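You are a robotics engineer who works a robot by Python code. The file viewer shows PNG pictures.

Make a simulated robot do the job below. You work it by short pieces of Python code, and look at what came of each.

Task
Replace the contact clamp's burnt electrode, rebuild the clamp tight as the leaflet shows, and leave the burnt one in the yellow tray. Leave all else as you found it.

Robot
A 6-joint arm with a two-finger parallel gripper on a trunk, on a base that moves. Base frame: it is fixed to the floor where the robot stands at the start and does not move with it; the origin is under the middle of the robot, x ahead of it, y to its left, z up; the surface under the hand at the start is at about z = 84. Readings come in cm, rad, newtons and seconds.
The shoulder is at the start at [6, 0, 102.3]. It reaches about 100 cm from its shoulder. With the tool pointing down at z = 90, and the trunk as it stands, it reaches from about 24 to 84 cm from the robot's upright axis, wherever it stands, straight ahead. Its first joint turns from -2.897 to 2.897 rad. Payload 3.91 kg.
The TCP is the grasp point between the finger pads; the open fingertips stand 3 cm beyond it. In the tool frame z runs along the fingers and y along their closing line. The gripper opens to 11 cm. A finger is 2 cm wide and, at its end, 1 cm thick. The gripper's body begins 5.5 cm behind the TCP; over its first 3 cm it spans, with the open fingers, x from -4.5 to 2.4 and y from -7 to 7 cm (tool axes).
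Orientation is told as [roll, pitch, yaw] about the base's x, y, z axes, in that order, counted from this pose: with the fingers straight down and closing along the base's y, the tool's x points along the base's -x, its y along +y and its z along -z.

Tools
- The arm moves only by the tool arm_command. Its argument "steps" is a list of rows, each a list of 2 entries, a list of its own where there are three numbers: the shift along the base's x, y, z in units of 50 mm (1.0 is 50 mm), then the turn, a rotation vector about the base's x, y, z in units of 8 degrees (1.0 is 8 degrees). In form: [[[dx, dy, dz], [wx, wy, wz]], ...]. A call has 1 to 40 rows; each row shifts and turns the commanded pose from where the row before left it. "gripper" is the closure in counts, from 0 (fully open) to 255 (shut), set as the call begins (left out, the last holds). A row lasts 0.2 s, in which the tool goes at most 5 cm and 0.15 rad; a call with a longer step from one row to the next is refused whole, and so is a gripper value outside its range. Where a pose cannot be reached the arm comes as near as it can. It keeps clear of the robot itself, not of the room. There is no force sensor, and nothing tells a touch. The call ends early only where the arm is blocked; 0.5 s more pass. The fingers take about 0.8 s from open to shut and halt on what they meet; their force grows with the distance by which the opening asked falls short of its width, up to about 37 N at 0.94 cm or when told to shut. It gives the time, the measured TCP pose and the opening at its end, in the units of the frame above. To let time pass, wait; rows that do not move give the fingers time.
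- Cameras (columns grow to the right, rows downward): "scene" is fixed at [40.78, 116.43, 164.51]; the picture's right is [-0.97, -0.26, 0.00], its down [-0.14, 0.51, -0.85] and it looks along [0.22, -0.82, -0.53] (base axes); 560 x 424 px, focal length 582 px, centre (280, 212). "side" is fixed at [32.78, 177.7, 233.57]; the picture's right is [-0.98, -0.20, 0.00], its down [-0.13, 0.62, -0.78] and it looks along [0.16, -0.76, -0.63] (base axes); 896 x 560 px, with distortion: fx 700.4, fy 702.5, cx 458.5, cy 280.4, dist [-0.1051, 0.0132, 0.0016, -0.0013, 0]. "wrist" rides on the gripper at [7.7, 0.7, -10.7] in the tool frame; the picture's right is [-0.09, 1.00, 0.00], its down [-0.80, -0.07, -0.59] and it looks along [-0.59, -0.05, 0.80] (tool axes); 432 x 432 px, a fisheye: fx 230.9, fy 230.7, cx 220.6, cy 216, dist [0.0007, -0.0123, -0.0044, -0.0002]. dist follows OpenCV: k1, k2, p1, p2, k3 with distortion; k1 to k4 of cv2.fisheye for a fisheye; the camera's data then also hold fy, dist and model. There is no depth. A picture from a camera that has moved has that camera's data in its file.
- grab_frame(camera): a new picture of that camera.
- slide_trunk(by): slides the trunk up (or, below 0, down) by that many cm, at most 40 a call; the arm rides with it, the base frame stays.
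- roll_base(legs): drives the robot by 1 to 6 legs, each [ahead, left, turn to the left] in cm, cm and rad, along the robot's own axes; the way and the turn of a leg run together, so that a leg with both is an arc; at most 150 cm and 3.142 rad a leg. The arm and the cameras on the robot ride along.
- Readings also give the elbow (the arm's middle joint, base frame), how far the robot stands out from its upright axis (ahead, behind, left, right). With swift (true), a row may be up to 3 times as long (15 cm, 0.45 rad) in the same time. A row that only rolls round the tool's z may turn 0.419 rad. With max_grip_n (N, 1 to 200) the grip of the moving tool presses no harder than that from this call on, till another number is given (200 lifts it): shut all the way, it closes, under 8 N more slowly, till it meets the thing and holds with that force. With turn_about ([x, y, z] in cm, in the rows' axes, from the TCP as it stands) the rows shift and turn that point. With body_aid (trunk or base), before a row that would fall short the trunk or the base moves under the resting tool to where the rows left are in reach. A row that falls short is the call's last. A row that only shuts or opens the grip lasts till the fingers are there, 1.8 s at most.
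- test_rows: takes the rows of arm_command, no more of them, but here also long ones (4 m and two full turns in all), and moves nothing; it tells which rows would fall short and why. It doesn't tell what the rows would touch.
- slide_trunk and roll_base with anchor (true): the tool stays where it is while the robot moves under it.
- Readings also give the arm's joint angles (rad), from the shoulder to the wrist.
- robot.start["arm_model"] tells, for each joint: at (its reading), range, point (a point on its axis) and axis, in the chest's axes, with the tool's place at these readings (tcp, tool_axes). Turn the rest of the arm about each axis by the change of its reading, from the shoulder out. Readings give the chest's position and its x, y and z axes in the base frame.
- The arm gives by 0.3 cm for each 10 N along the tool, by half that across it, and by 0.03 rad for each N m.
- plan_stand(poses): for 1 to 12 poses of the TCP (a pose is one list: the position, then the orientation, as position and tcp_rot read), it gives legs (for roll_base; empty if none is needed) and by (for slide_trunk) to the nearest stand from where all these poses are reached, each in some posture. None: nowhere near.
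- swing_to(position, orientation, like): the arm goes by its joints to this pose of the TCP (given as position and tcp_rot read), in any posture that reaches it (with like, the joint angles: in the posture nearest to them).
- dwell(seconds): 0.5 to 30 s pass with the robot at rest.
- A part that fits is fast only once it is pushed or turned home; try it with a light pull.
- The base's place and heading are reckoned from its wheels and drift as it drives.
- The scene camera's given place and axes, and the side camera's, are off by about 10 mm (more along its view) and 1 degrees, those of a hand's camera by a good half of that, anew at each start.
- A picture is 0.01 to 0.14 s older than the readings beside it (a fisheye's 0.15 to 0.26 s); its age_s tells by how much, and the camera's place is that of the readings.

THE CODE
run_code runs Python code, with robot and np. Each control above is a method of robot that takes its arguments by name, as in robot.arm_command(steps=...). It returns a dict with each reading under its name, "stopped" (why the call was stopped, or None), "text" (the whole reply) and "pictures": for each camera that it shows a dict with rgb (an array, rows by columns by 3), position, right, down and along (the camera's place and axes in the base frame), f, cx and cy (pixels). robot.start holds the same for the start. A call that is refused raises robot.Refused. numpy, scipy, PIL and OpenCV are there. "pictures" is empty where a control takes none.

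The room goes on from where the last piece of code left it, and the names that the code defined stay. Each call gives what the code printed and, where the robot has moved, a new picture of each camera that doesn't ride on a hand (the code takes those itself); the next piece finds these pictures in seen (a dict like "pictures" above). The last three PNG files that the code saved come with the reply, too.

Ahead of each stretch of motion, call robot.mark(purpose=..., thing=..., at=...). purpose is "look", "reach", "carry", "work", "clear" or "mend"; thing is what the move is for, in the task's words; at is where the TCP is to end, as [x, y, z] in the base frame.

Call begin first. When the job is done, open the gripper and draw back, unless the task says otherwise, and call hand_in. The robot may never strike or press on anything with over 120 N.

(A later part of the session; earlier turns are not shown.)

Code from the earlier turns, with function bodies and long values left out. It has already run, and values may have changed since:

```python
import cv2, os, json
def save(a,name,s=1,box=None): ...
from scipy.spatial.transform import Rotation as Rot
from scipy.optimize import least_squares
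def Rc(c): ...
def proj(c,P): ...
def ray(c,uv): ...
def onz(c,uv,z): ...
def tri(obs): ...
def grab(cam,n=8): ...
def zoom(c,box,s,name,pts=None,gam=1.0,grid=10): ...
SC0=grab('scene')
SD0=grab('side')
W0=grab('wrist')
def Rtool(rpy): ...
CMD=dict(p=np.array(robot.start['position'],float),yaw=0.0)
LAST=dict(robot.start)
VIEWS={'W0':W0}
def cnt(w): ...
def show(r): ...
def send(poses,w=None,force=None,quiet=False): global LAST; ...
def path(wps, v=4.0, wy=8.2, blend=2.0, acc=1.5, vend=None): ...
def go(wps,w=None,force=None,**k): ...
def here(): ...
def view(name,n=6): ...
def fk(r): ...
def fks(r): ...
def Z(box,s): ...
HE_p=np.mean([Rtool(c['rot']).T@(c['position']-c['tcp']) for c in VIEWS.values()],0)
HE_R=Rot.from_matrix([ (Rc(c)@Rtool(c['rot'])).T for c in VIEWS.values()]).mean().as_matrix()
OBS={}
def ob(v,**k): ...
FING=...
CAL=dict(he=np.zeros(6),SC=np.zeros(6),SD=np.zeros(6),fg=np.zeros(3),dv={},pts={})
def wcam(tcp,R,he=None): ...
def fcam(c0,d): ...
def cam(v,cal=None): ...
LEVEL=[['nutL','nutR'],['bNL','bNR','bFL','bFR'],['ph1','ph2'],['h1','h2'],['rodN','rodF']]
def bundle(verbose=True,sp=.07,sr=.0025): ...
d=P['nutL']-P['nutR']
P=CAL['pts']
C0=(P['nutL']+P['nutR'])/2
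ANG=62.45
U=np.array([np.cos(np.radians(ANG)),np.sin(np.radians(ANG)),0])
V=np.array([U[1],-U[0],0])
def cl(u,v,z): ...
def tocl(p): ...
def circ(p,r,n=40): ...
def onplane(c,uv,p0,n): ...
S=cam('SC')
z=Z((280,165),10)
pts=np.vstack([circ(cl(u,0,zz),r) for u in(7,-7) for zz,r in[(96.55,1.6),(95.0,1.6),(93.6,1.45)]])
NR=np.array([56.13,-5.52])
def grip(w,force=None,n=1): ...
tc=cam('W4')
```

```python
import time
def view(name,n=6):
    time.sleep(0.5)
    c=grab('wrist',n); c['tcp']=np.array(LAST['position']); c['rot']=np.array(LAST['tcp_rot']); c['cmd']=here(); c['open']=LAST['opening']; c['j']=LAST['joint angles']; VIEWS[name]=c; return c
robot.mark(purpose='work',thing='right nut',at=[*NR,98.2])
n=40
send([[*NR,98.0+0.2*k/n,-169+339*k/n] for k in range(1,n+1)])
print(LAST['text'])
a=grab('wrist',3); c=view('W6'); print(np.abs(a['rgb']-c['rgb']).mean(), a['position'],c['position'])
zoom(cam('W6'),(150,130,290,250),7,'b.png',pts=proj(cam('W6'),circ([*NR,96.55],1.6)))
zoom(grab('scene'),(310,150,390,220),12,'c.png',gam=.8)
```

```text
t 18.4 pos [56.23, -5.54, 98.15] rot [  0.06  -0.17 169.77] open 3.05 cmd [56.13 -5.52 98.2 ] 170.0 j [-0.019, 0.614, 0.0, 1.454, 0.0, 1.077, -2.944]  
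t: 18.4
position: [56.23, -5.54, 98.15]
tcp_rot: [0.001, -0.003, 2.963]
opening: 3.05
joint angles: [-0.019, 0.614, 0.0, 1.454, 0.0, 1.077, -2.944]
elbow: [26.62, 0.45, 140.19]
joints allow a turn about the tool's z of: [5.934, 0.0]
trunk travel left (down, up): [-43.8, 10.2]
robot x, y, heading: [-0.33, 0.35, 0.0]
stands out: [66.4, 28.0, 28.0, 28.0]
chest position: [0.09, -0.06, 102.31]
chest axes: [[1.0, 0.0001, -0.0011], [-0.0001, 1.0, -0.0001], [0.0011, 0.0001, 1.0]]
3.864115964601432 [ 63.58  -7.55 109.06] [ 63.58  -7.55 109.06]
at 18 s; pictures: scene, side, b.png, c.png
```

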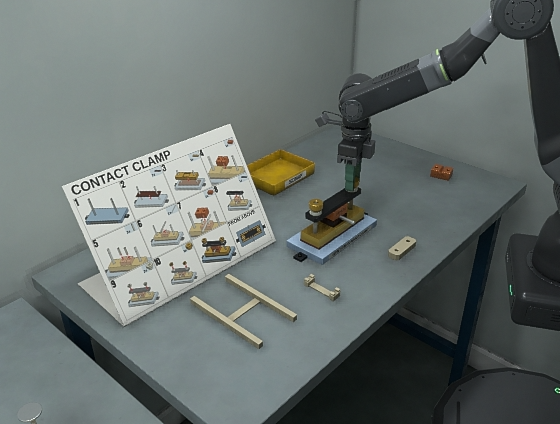

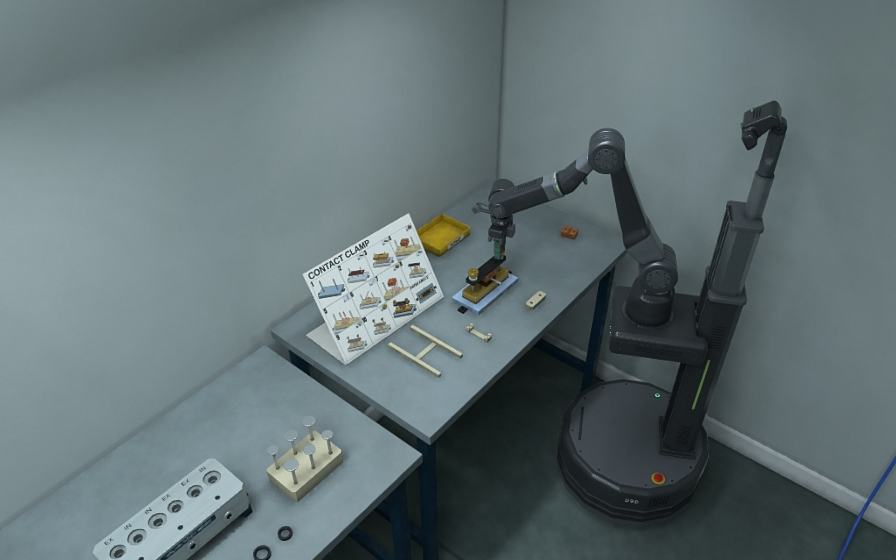

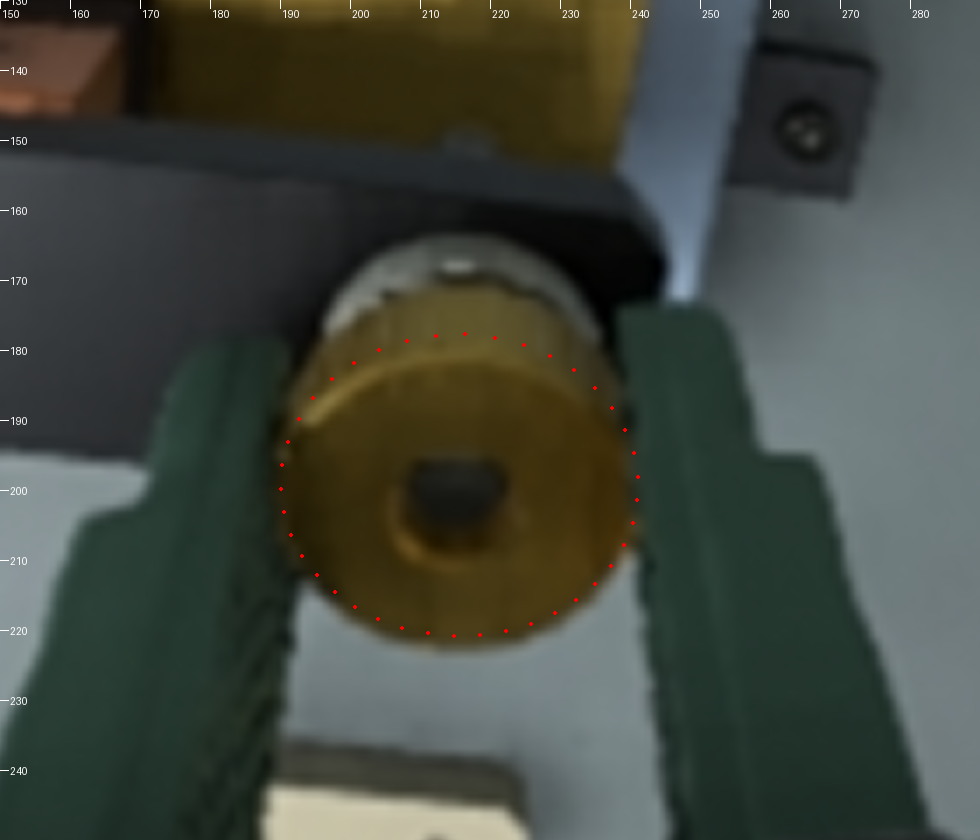

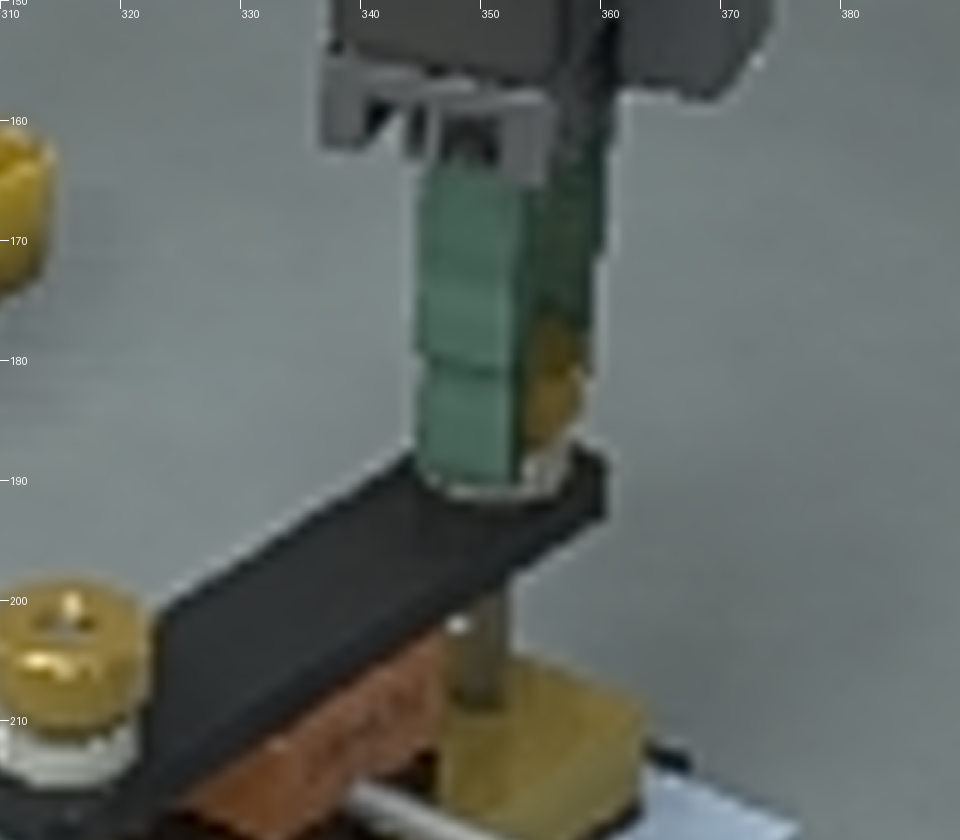

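```python
def shift(a,b,box):
    x0,y0,x1,y1=box
    A=cv2.cvtColor(a['rgb'].astype(np.float32),cv2.COLOR_RGB2GRAY); B=cv2.cvtColor(b['rgb'].astype(np.float32),cv2.COLOR_RGB2GRAY)
    M=np.float32([[1,0,x0],[0,1,y0]])
    try: cc,M=cv2.findTransformECC(A[y0:y1,x0:x1],B,M,cv2.MOTION_TRANSLATION,(3,100,1e-5),None,3)
    except Exception as e: return None
    return np.round(M[:,2]-[x0,y0],2),round(cc,3)
send([[*NR,98.5,170]]*2)
c=view('W7')
print(shift(VIEWS['W6'],c,(195,150,235,170)),shift(VIEWS['W6'],c,(250,130,285,165)),shift(VIEWS['W6'],c,(195,175,238,226)))
zoom(cam('W7'),(150,130,290,250),7,'b.png')
```

```text
t 18.8 pos [56.23, -5.54, 98.15] rot [  0.06  -0.17 169.77] open 3.05 cmd [56.13 -5.52 98.5 ] 170.0 j [-0.019, 0.613, 0.0, 1.456, 0.0, 1.077, -2.944]  
(array([-0.03, -0.12]), 0.974) (array([-0.45,  2.91]), 0.988) (array([0.13, 0.11]), 0.979)
at 19 s; pictures: scene, side, b.png
```

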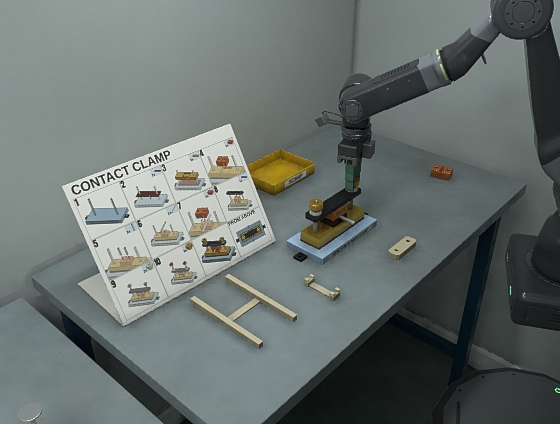

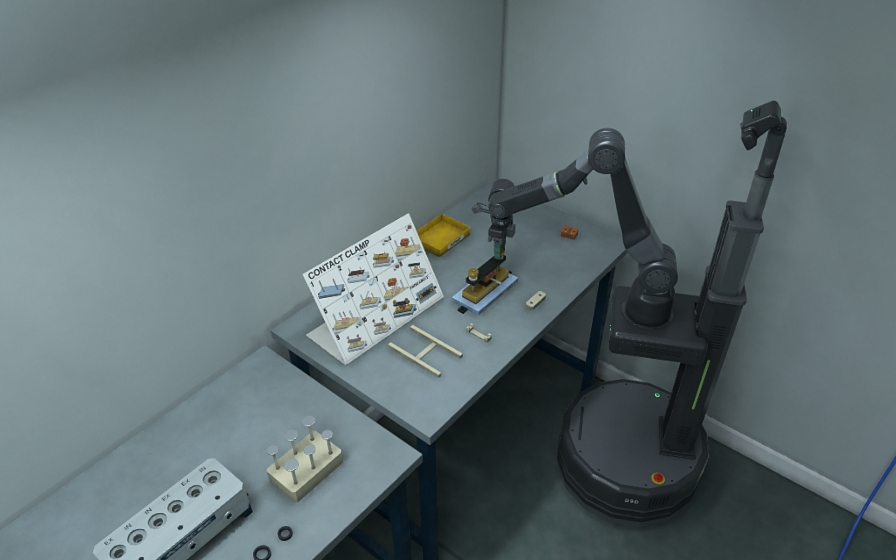

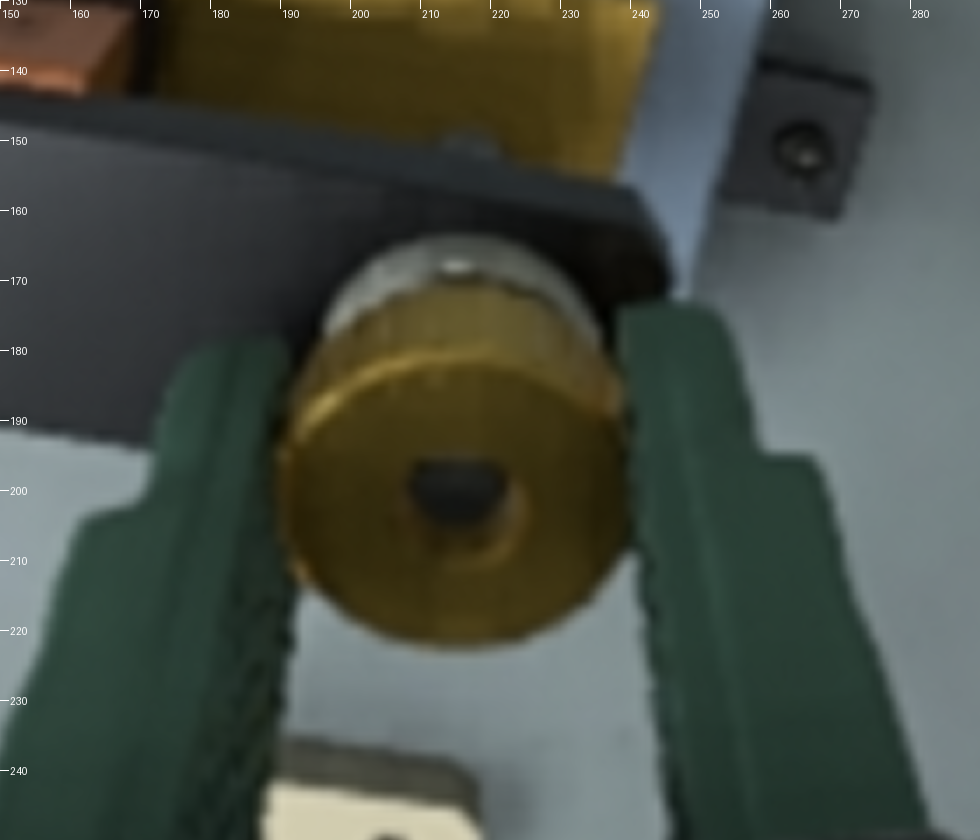

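```python
def view(name,n=6):
    c=grab('wrist',n); c['tcp']=np.array(LAST['position']); c['rot']=np.array(LAST['tcp_rot']); c['cmd']=here(); c['open']=LAST['opening']; c['j']=LAST['joint angles']; VIEWS[name]=c; return c
def roll(p,y0,y1,step=22.):
    L=abs(y1-y0); n=int(np.ceil(L/step))+1
    wts=np.ones(n); wts[0]=wts[-1]=.5
    return [[*p,y0+(y1-y0)*s] for s in np.cumsum(wts)/wts.sum()]
def unscrew(xy,zg,y0,y1,pitch=.2):
    grip(4.2)
    send([[*xy,zg,CMD['yaw']]]+roll([*xy,zg],CMD['yaw'],y0))
    grip(0)
    send([[*xy,zg+pitch,y0]]+roll([*xy,zg+pitch],y0,y1)+[[*xy,zg+pitch+.3,y1]]*2)
unscrew(NR,98.2,-169,170)
c=view('W8')
print(shift(VIEWS['W7'],c,(195,150,235,170)),shift(VIEWS['W7'],c,(250,130,285,165)),shift(VIEWS['W7'],c,(195,175,238,226)))
zoom(cam('W8'),(150,130,290,250),7,'b.png')
zoom(grab('scene'),(310,150,390,220),12,'c.png',gam=.8)
```

```text
t 19.7 pos [56.1, -5.58, 98.57] rot [  0.06  -0.06 169.77] open 4.17 cmd [56.13 -5.52 98.5 ] 170.0 j [-0.021, 0.607, 0.0, 1.452, 0.0, 1.082, -2.943]  
t 23.8 pos [56.3, -5.35, 98.2] rot [  -0.23   -0.23 -169.19] open 4.17 cmd [56.13 -5.52 98.2 ] -169.0 j [-0.019, 0.616, 0.0, 1.45, 0.005, 1.08, 2.969]  
t 24.5 pos [56.09, -5.38, 98.23] rot [   0.11    0.   -168.97] open 3.11 cmd [56.13 -5.52 98.2 ] -169.0 j [-0.021, 0.613, 0.0, 1.457, -0.002, 1.072, 2.974]  
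t 28.6 pos [56.08, -5.43, 98.31] rot [  0.11  -0.23 170.05] open 3.07 cmd [56.13 -5.52 98.7 ] 170.0 j [-0.021, 0.609, 0.0, 1.456, -0.003, 1.077, -2.944]  
(array([-0.16, -0.97]), 0.982) (array([-0.43, -0.43]), 0.996) (array([ 0.04, -0.38]), 0.992)
at 29 s; pictures: scene, side, b.png, c.png
```

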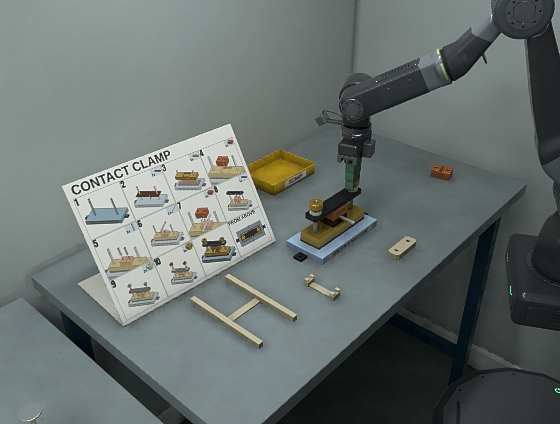

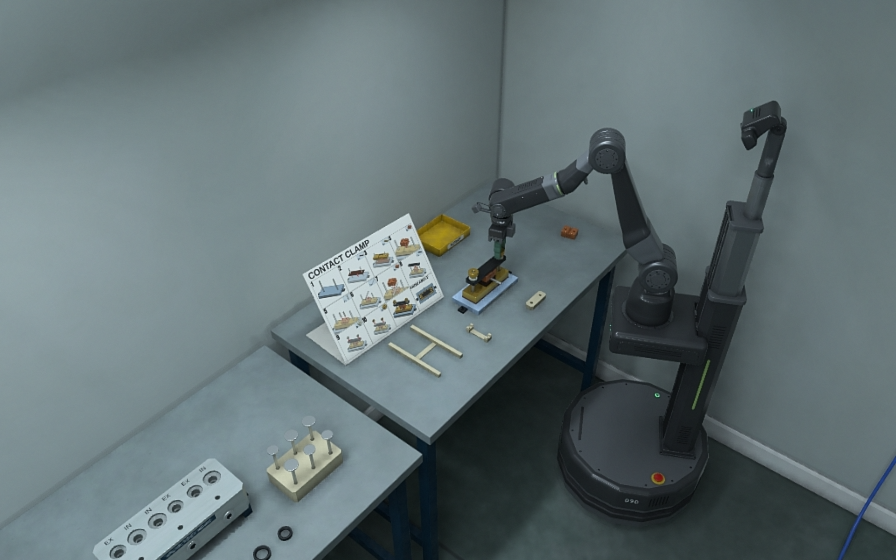

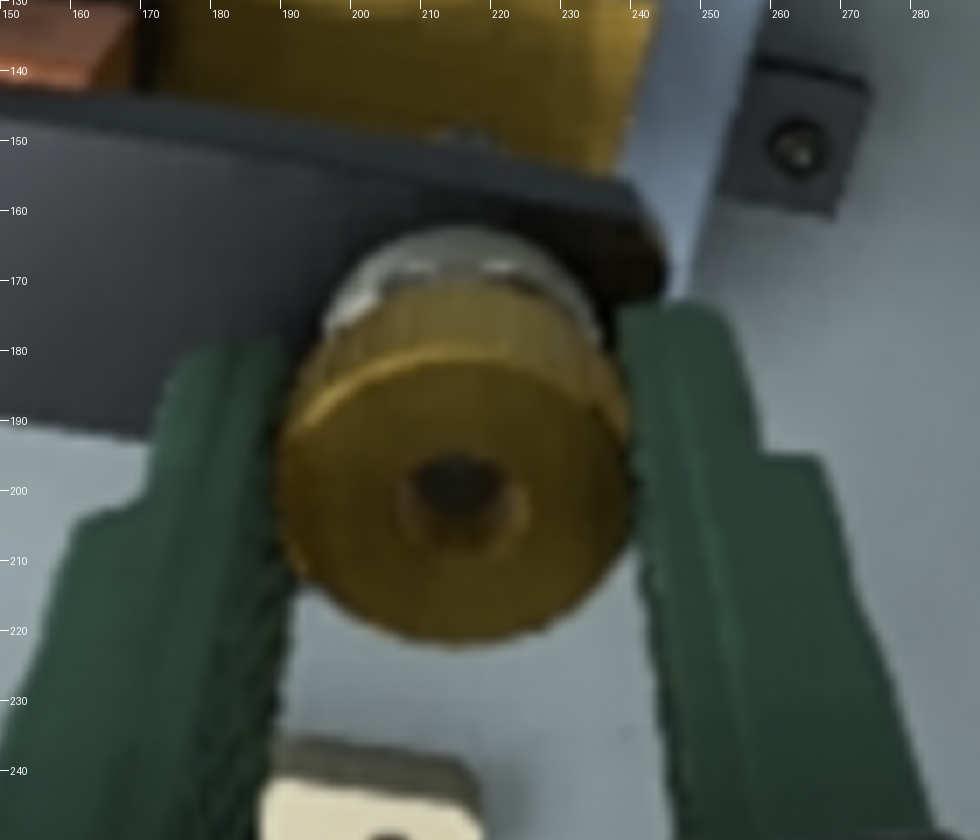

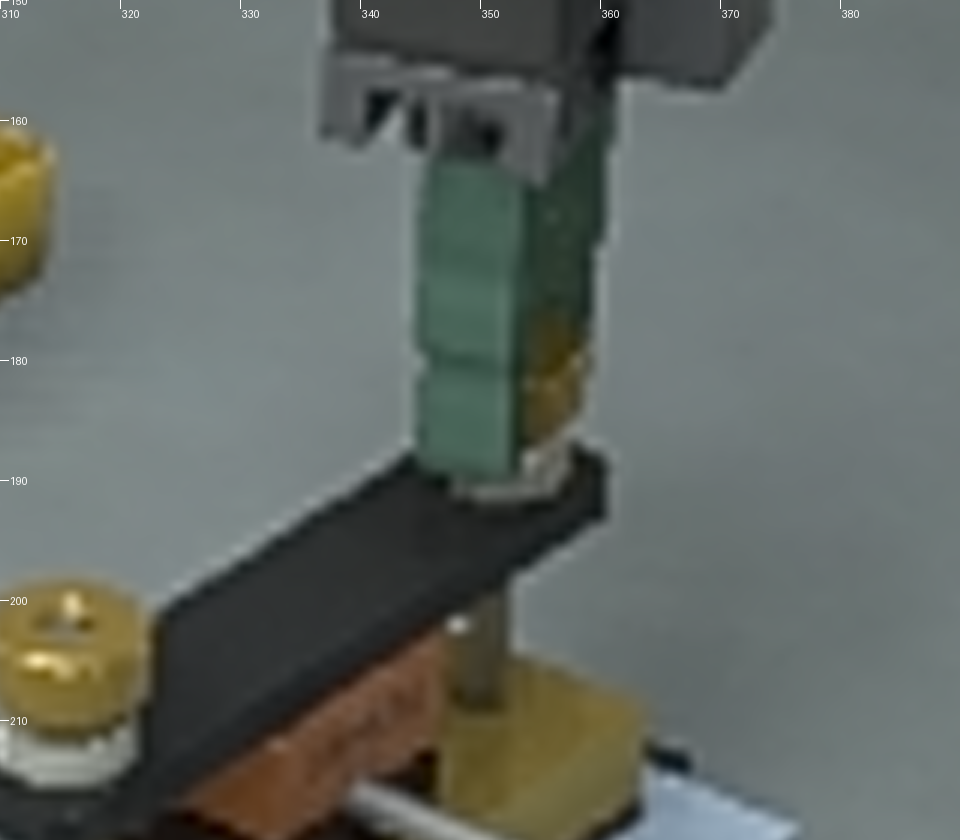

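```python
def show(r):
    print('t',r['t'],'pos',r['position'],'rot',np.round(np.degrees(r['tcp_rot']),1),'open',r['opening'],'cmd',np.round(CMD['p'],2),round(CMD['yaw'],1),'j6',r['joint angles'][-1],r['stopped'] or '')
def unscrew(xy,zg,y0,y1,pitch=.14,pull=.35):
    send([here()],4.2,quiet=True)
    send([[*xy,zg,CMD['yaw']]]+roll([*xy,zg],CMD['yaw'],y0),quiet=True)
    send([here()],0,quiet=True)
    send([[*xy,zg+pitch,y0]]+roll([*xy,zg+pitch],y0,y1)+[[*xy,zg+pitch+pull,y1]]*2)
prev=VIEWS['W8']; NS=2
for i in range(3):
    unscrew(NR,98.0+.14*NS,-169,170); NS+=1
    c=view('R%d'%NS); s=shift(prev,c,(250,130,285,165)); s2=shift(prev,c,(195,150,235,166)); print(NS,s,s2,shift(prev,c,(195,175,238,226)),fks(LAST)); prev=c
    if LAST['position'][2]>CMD['p'][2]-.17 or s2[0][1]<-1.8: print('free?'); break
zoom(c,(150,130,290,250),7,'b.png')
zoom(grab('scene'),(310,150,390,220),12,'c.png',gam=.8)
```

```text
t 38.7 pos [56.19, -5.6, 98.35] rot [ -0.1  -0.2 169.9] open 3.11 cmd [56.13 -5.52 98.77] 170.0 j6 -2.946 
3 (array([ 0.33, -0.26]), 0.997) (array([ 0.06, -0.03]), 0.986) (array([0.28, 0.86]), 0.988) (array([56.12, -5.42, 98.48]), array([ -0.04,  -0.17, 169.83]))
t 48.9 pos [56.09, -5.54, 98.5] rot [ -0.1  -0.1 170.1] open 3.06 cmd [56.13 -5.52 98.91] 170.0 j6 -2.951 
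4 (array([-0.19, -0.4 ]), 0.996) (array([-0.66, -1.48]), 0.962) (array([-0.23, -0.48]), 0.99) (array([56.12, -5.37, 98.5 ]), array([ -0.01,  -0.1 , 170.12]))
t 59.1 pos [56.11, -5.55, 99.04] rot [  0.    0.2 170.1] open 3.07 cmd [56.13 -5.52 99.05] 170.0 j6 -2.95 
5 (array([-0.66, -0.38]), 0.996) (array([-0.58, -0.61]), 0.985) (array([ 0.  , -0.06]), 0.987) (array([56.15, -5.39, 99.01]), array([ -0.09,   0.15, 170.06]))
free?
at 59 s; pictures: scene, side, b.png, c.png
```

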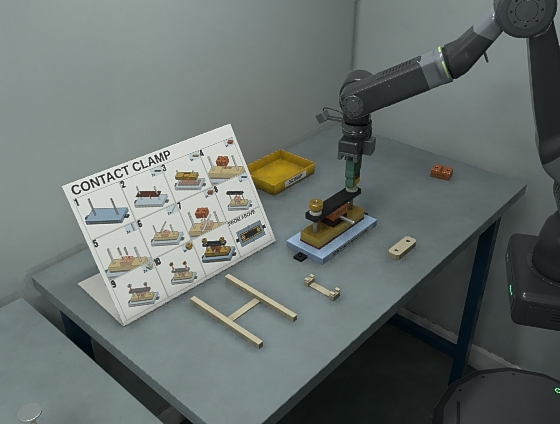

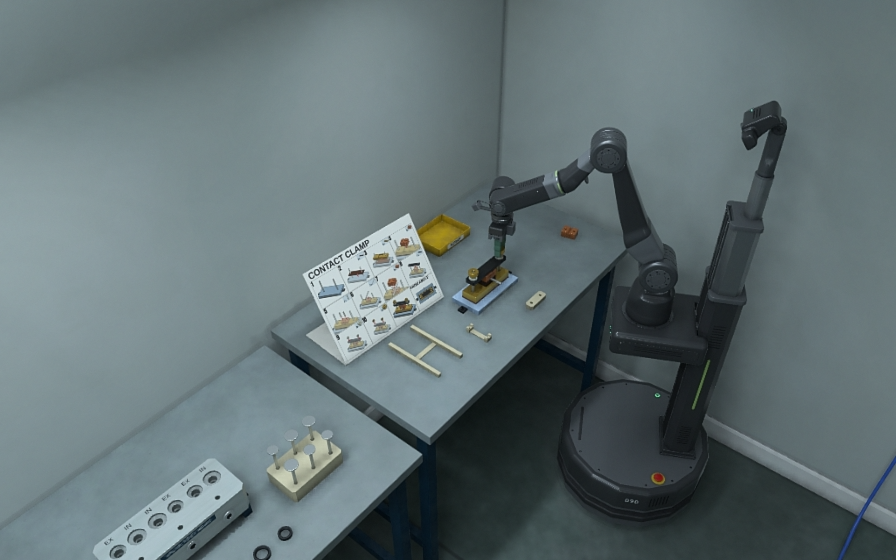

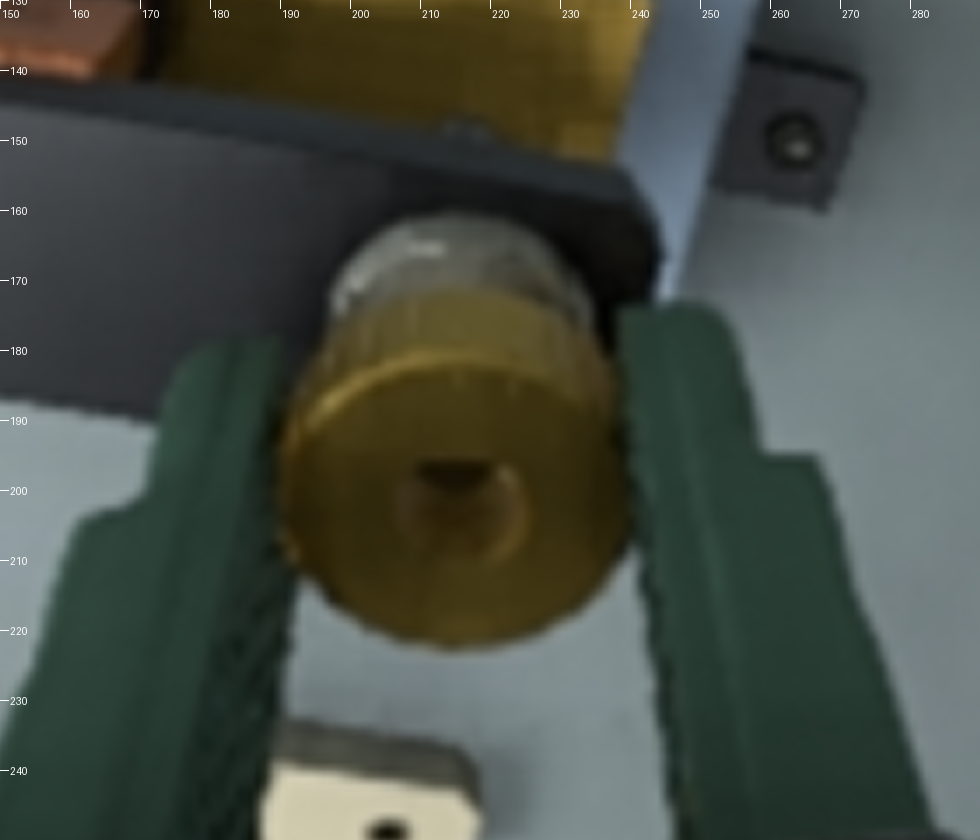

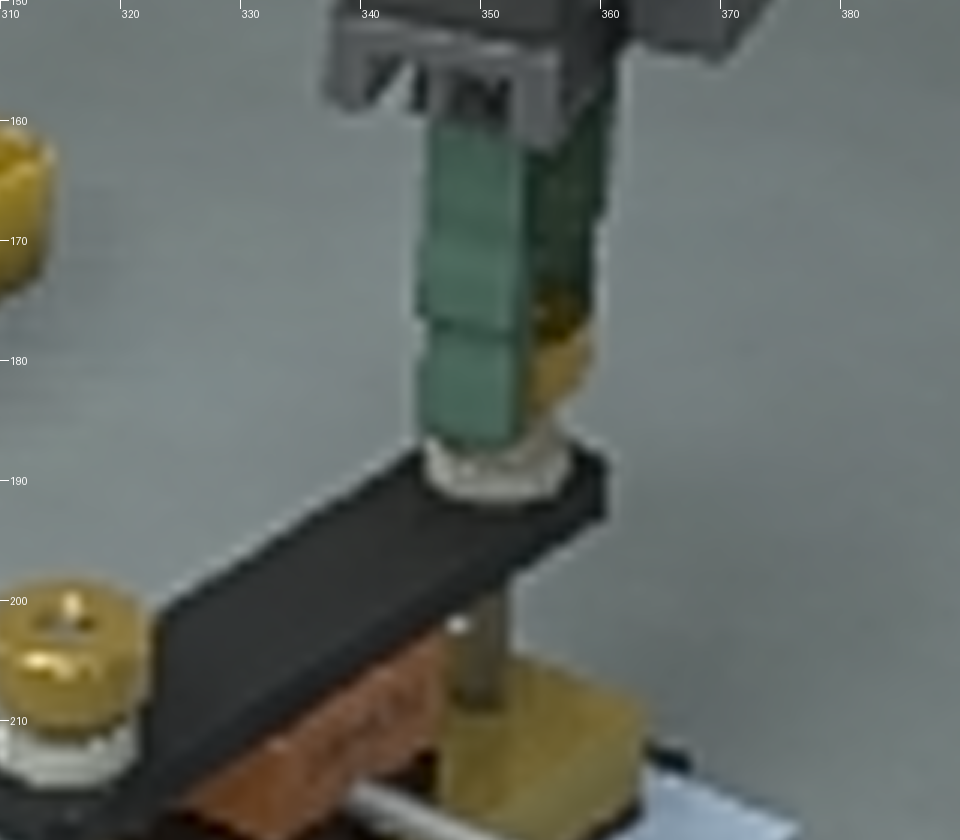

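```python
PK=dict(nutR=cl(-19,-12,0)[:2],bushR=cl(-20,-4,0)[:2],nutL=cl(5,-16,0)[:2],bushL=cl(12,-16,0)[:2])
print(PK)
robot.mark(purpose='carry',thing='right nut',at=[*PK['nutR'],87.4])
ps=path([[*NR,100.0,170]],v=1,acc=1,vend=50)
ps=path([[*NR,102.5,170],[*(NR*.2+PK['nutR']*.8),99,50],[*PK['nutR'],90,-10]],blend=1.2)
send(ps+[ps[-1]])
c=view('A1'); S=grab('scene')
zoom(c,(0,0,432,432),2.5,'a.png',grid=50)
u=proj(cam('SC'),[*PK['nutR'],87])[0].astype(int)
zoom(S,(u[0]-30,u[1]-35,u[0]+30,u[1]+25),15,'c.png',gam=.8)
S2=grab('side'); u=proj(cam('SD'),[*PK['nutR'],87])[0].astype(int)
zoom(S,(325,165,385,225),15,'b.png',gam=.8)
```

```text
{'nutR': array([ 39.96399327, -10.61978728]), 'bushR': array([ 46.59433112, -15.20657483]), 'nutL': array([47.51810311, 12.50888377]), 'bushL': array([50.75576061, 18.71513657])}
t 65.0 pos [39.89, -10.52, 90.05] rot [ -0.2   0.1 -10.3] open 3.07 cmd [ 39.96 -10.62  90.  ] -10.0 j6 0.063
at 65 s; pictures: scene, side, a.png, c.png, b.png
```

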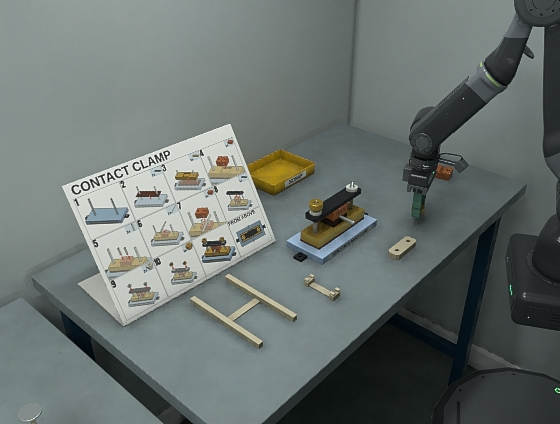

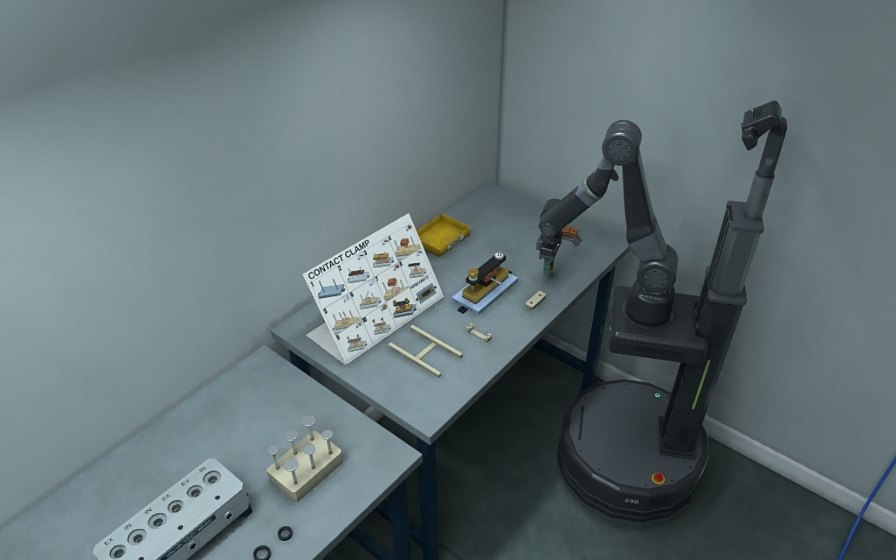

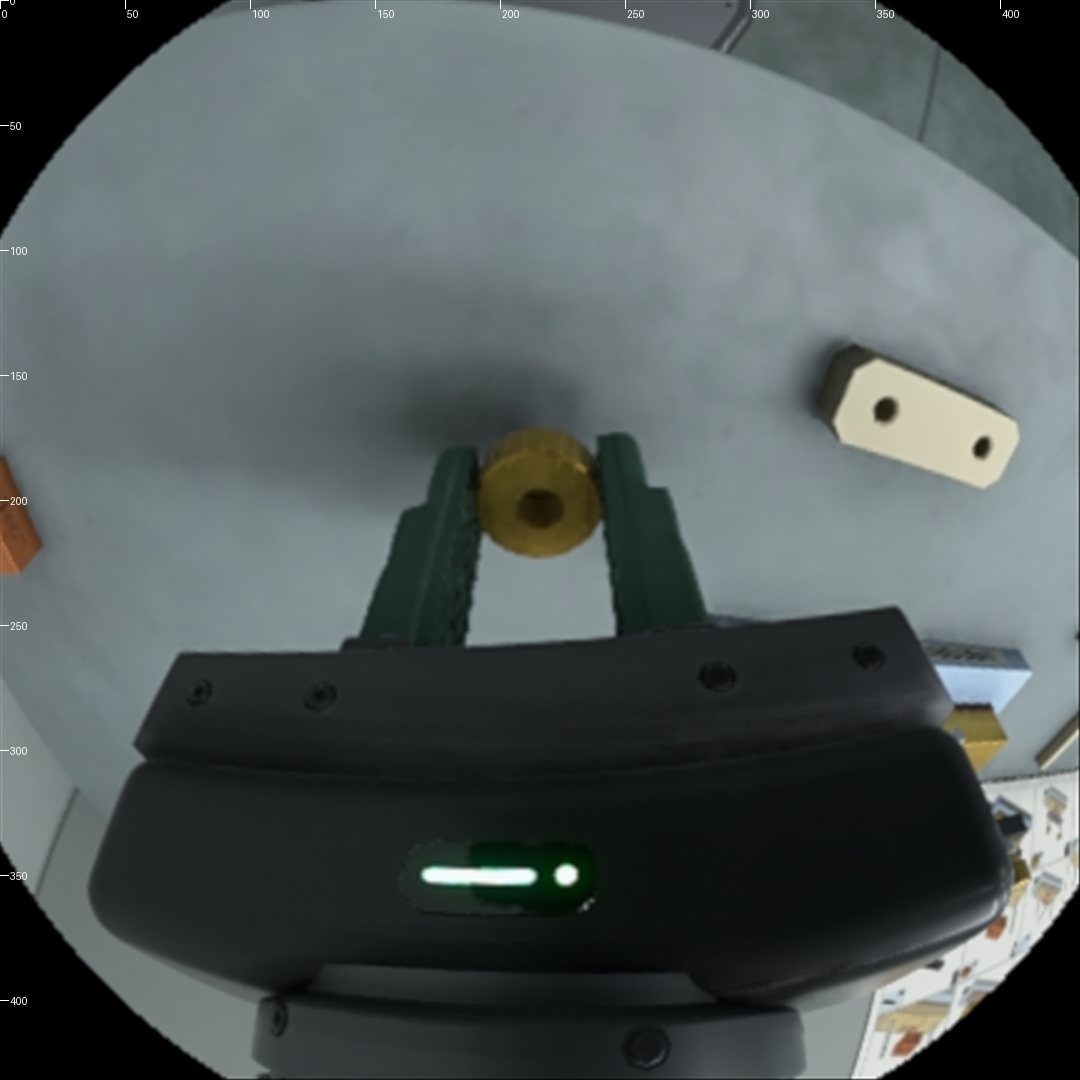

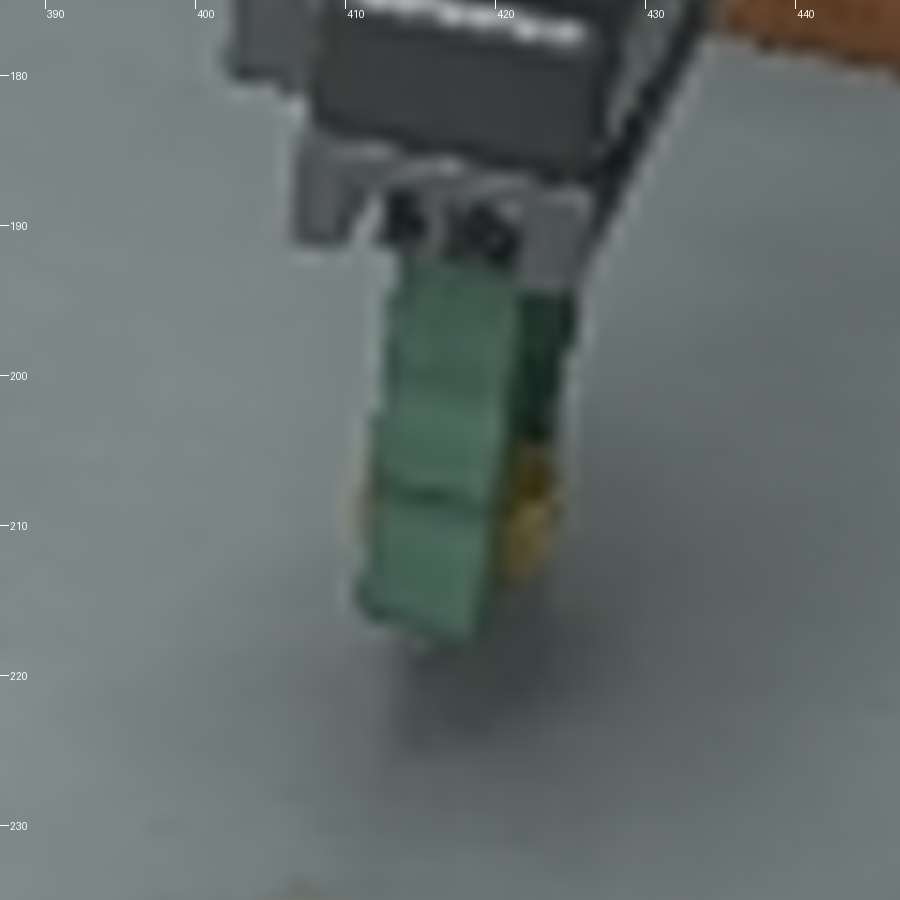

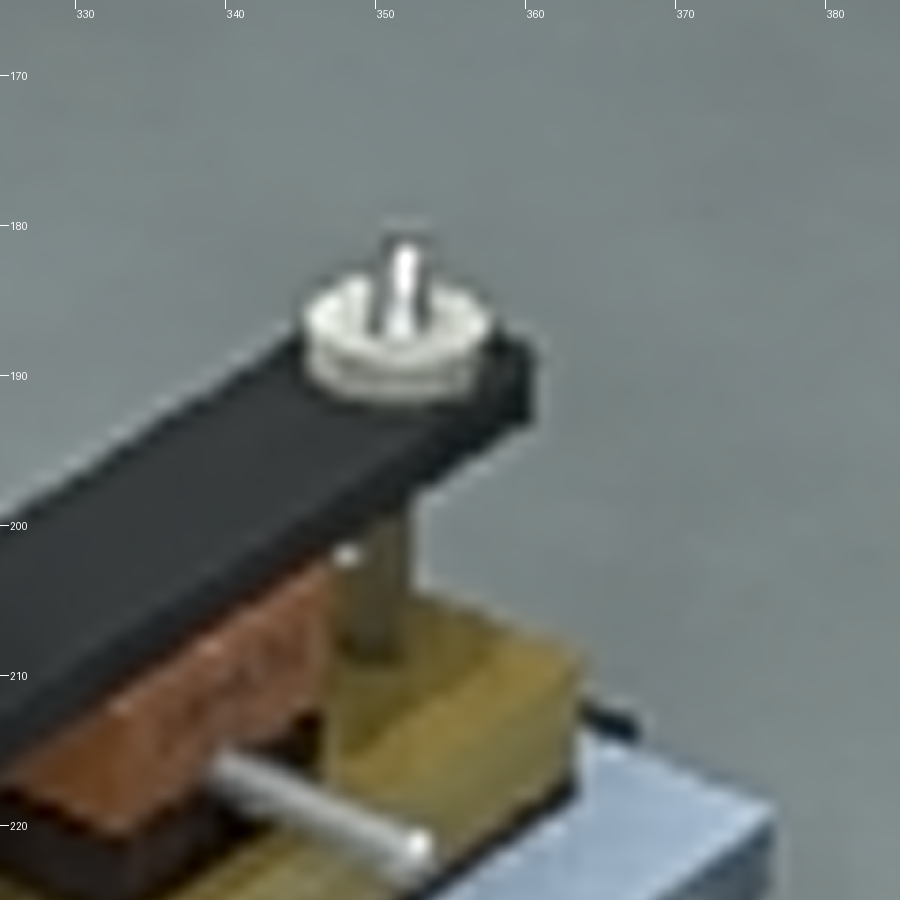

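```python
ps=path([[*PK['nutR'],87.15,-10]],v=1.2,acc=1,vend=.25)
send(ps+[ps[-1]]); print(fks(LAST))
c=view('A2'); print(shift(VIEWS['A1'],c,(195,175,238,226)))
zoom(c,(150,110,432,300),4.5,'a.png')
zoom(grab('scene'),(385,180,445,240),15,'c.png',gam=.8)
```

```text
t 66.6 pos [39.97, -10.81, 87.25] rot [ -0.2   0.1 -10.3] open 3.07 cmd [ 39.96 -10.62  87.15] -10.0 j6 0.061 
(array([ 39.96, -10.52,  87.17]), array([ -0.11,   0.15, -10.21]))
(array([-0.29,  0.71]), 0.884)
at 67 s; pictures: scene, side, a.png, c.png
```

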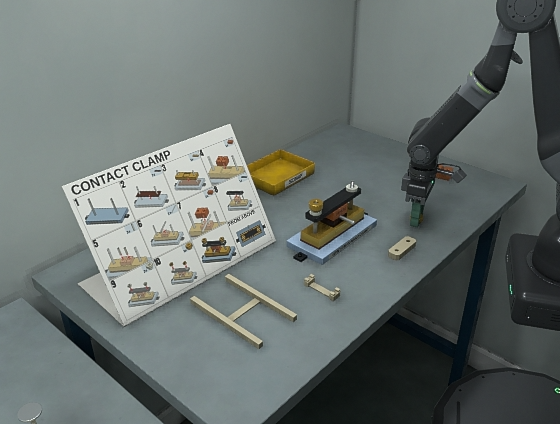

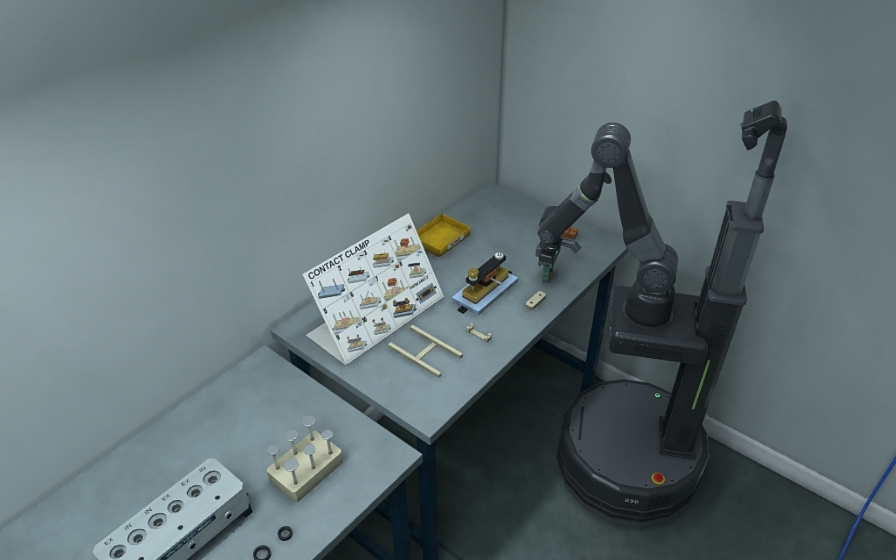

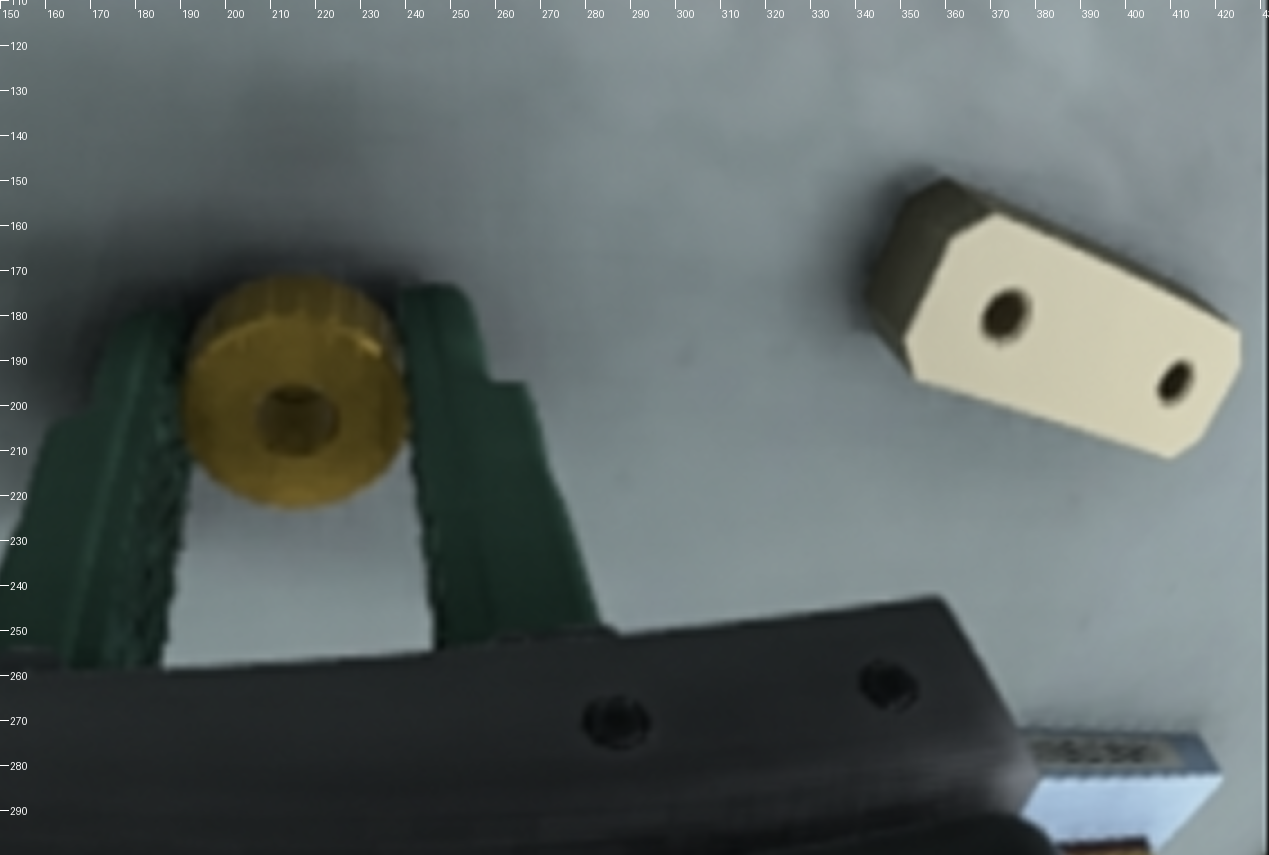

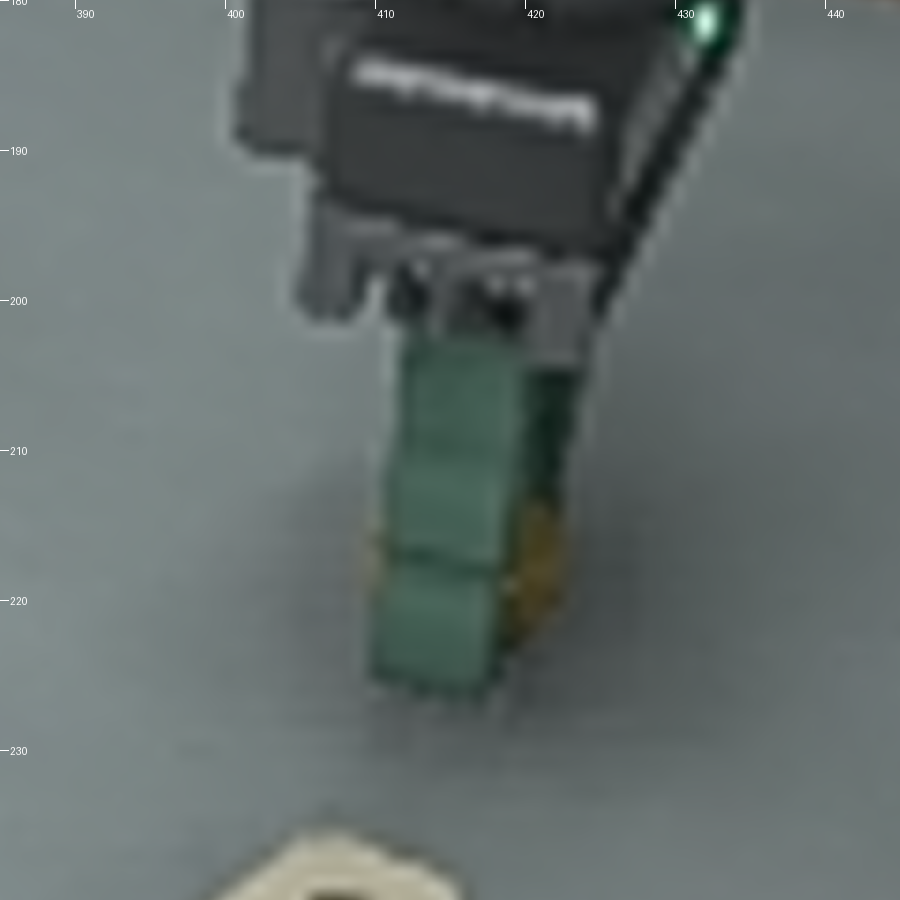

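```python
zoom(VIEWS['W5'],(0,30,290,240),5,'a.png')
zoom(VIEWS['R5'],(0,30,290,280),5,'b.png')
zoom(VIEWS['A1'],(310,125,432,310),7,'c.png')
```

```text
at 67 s; pictures: a.png, b.png, c.png
```

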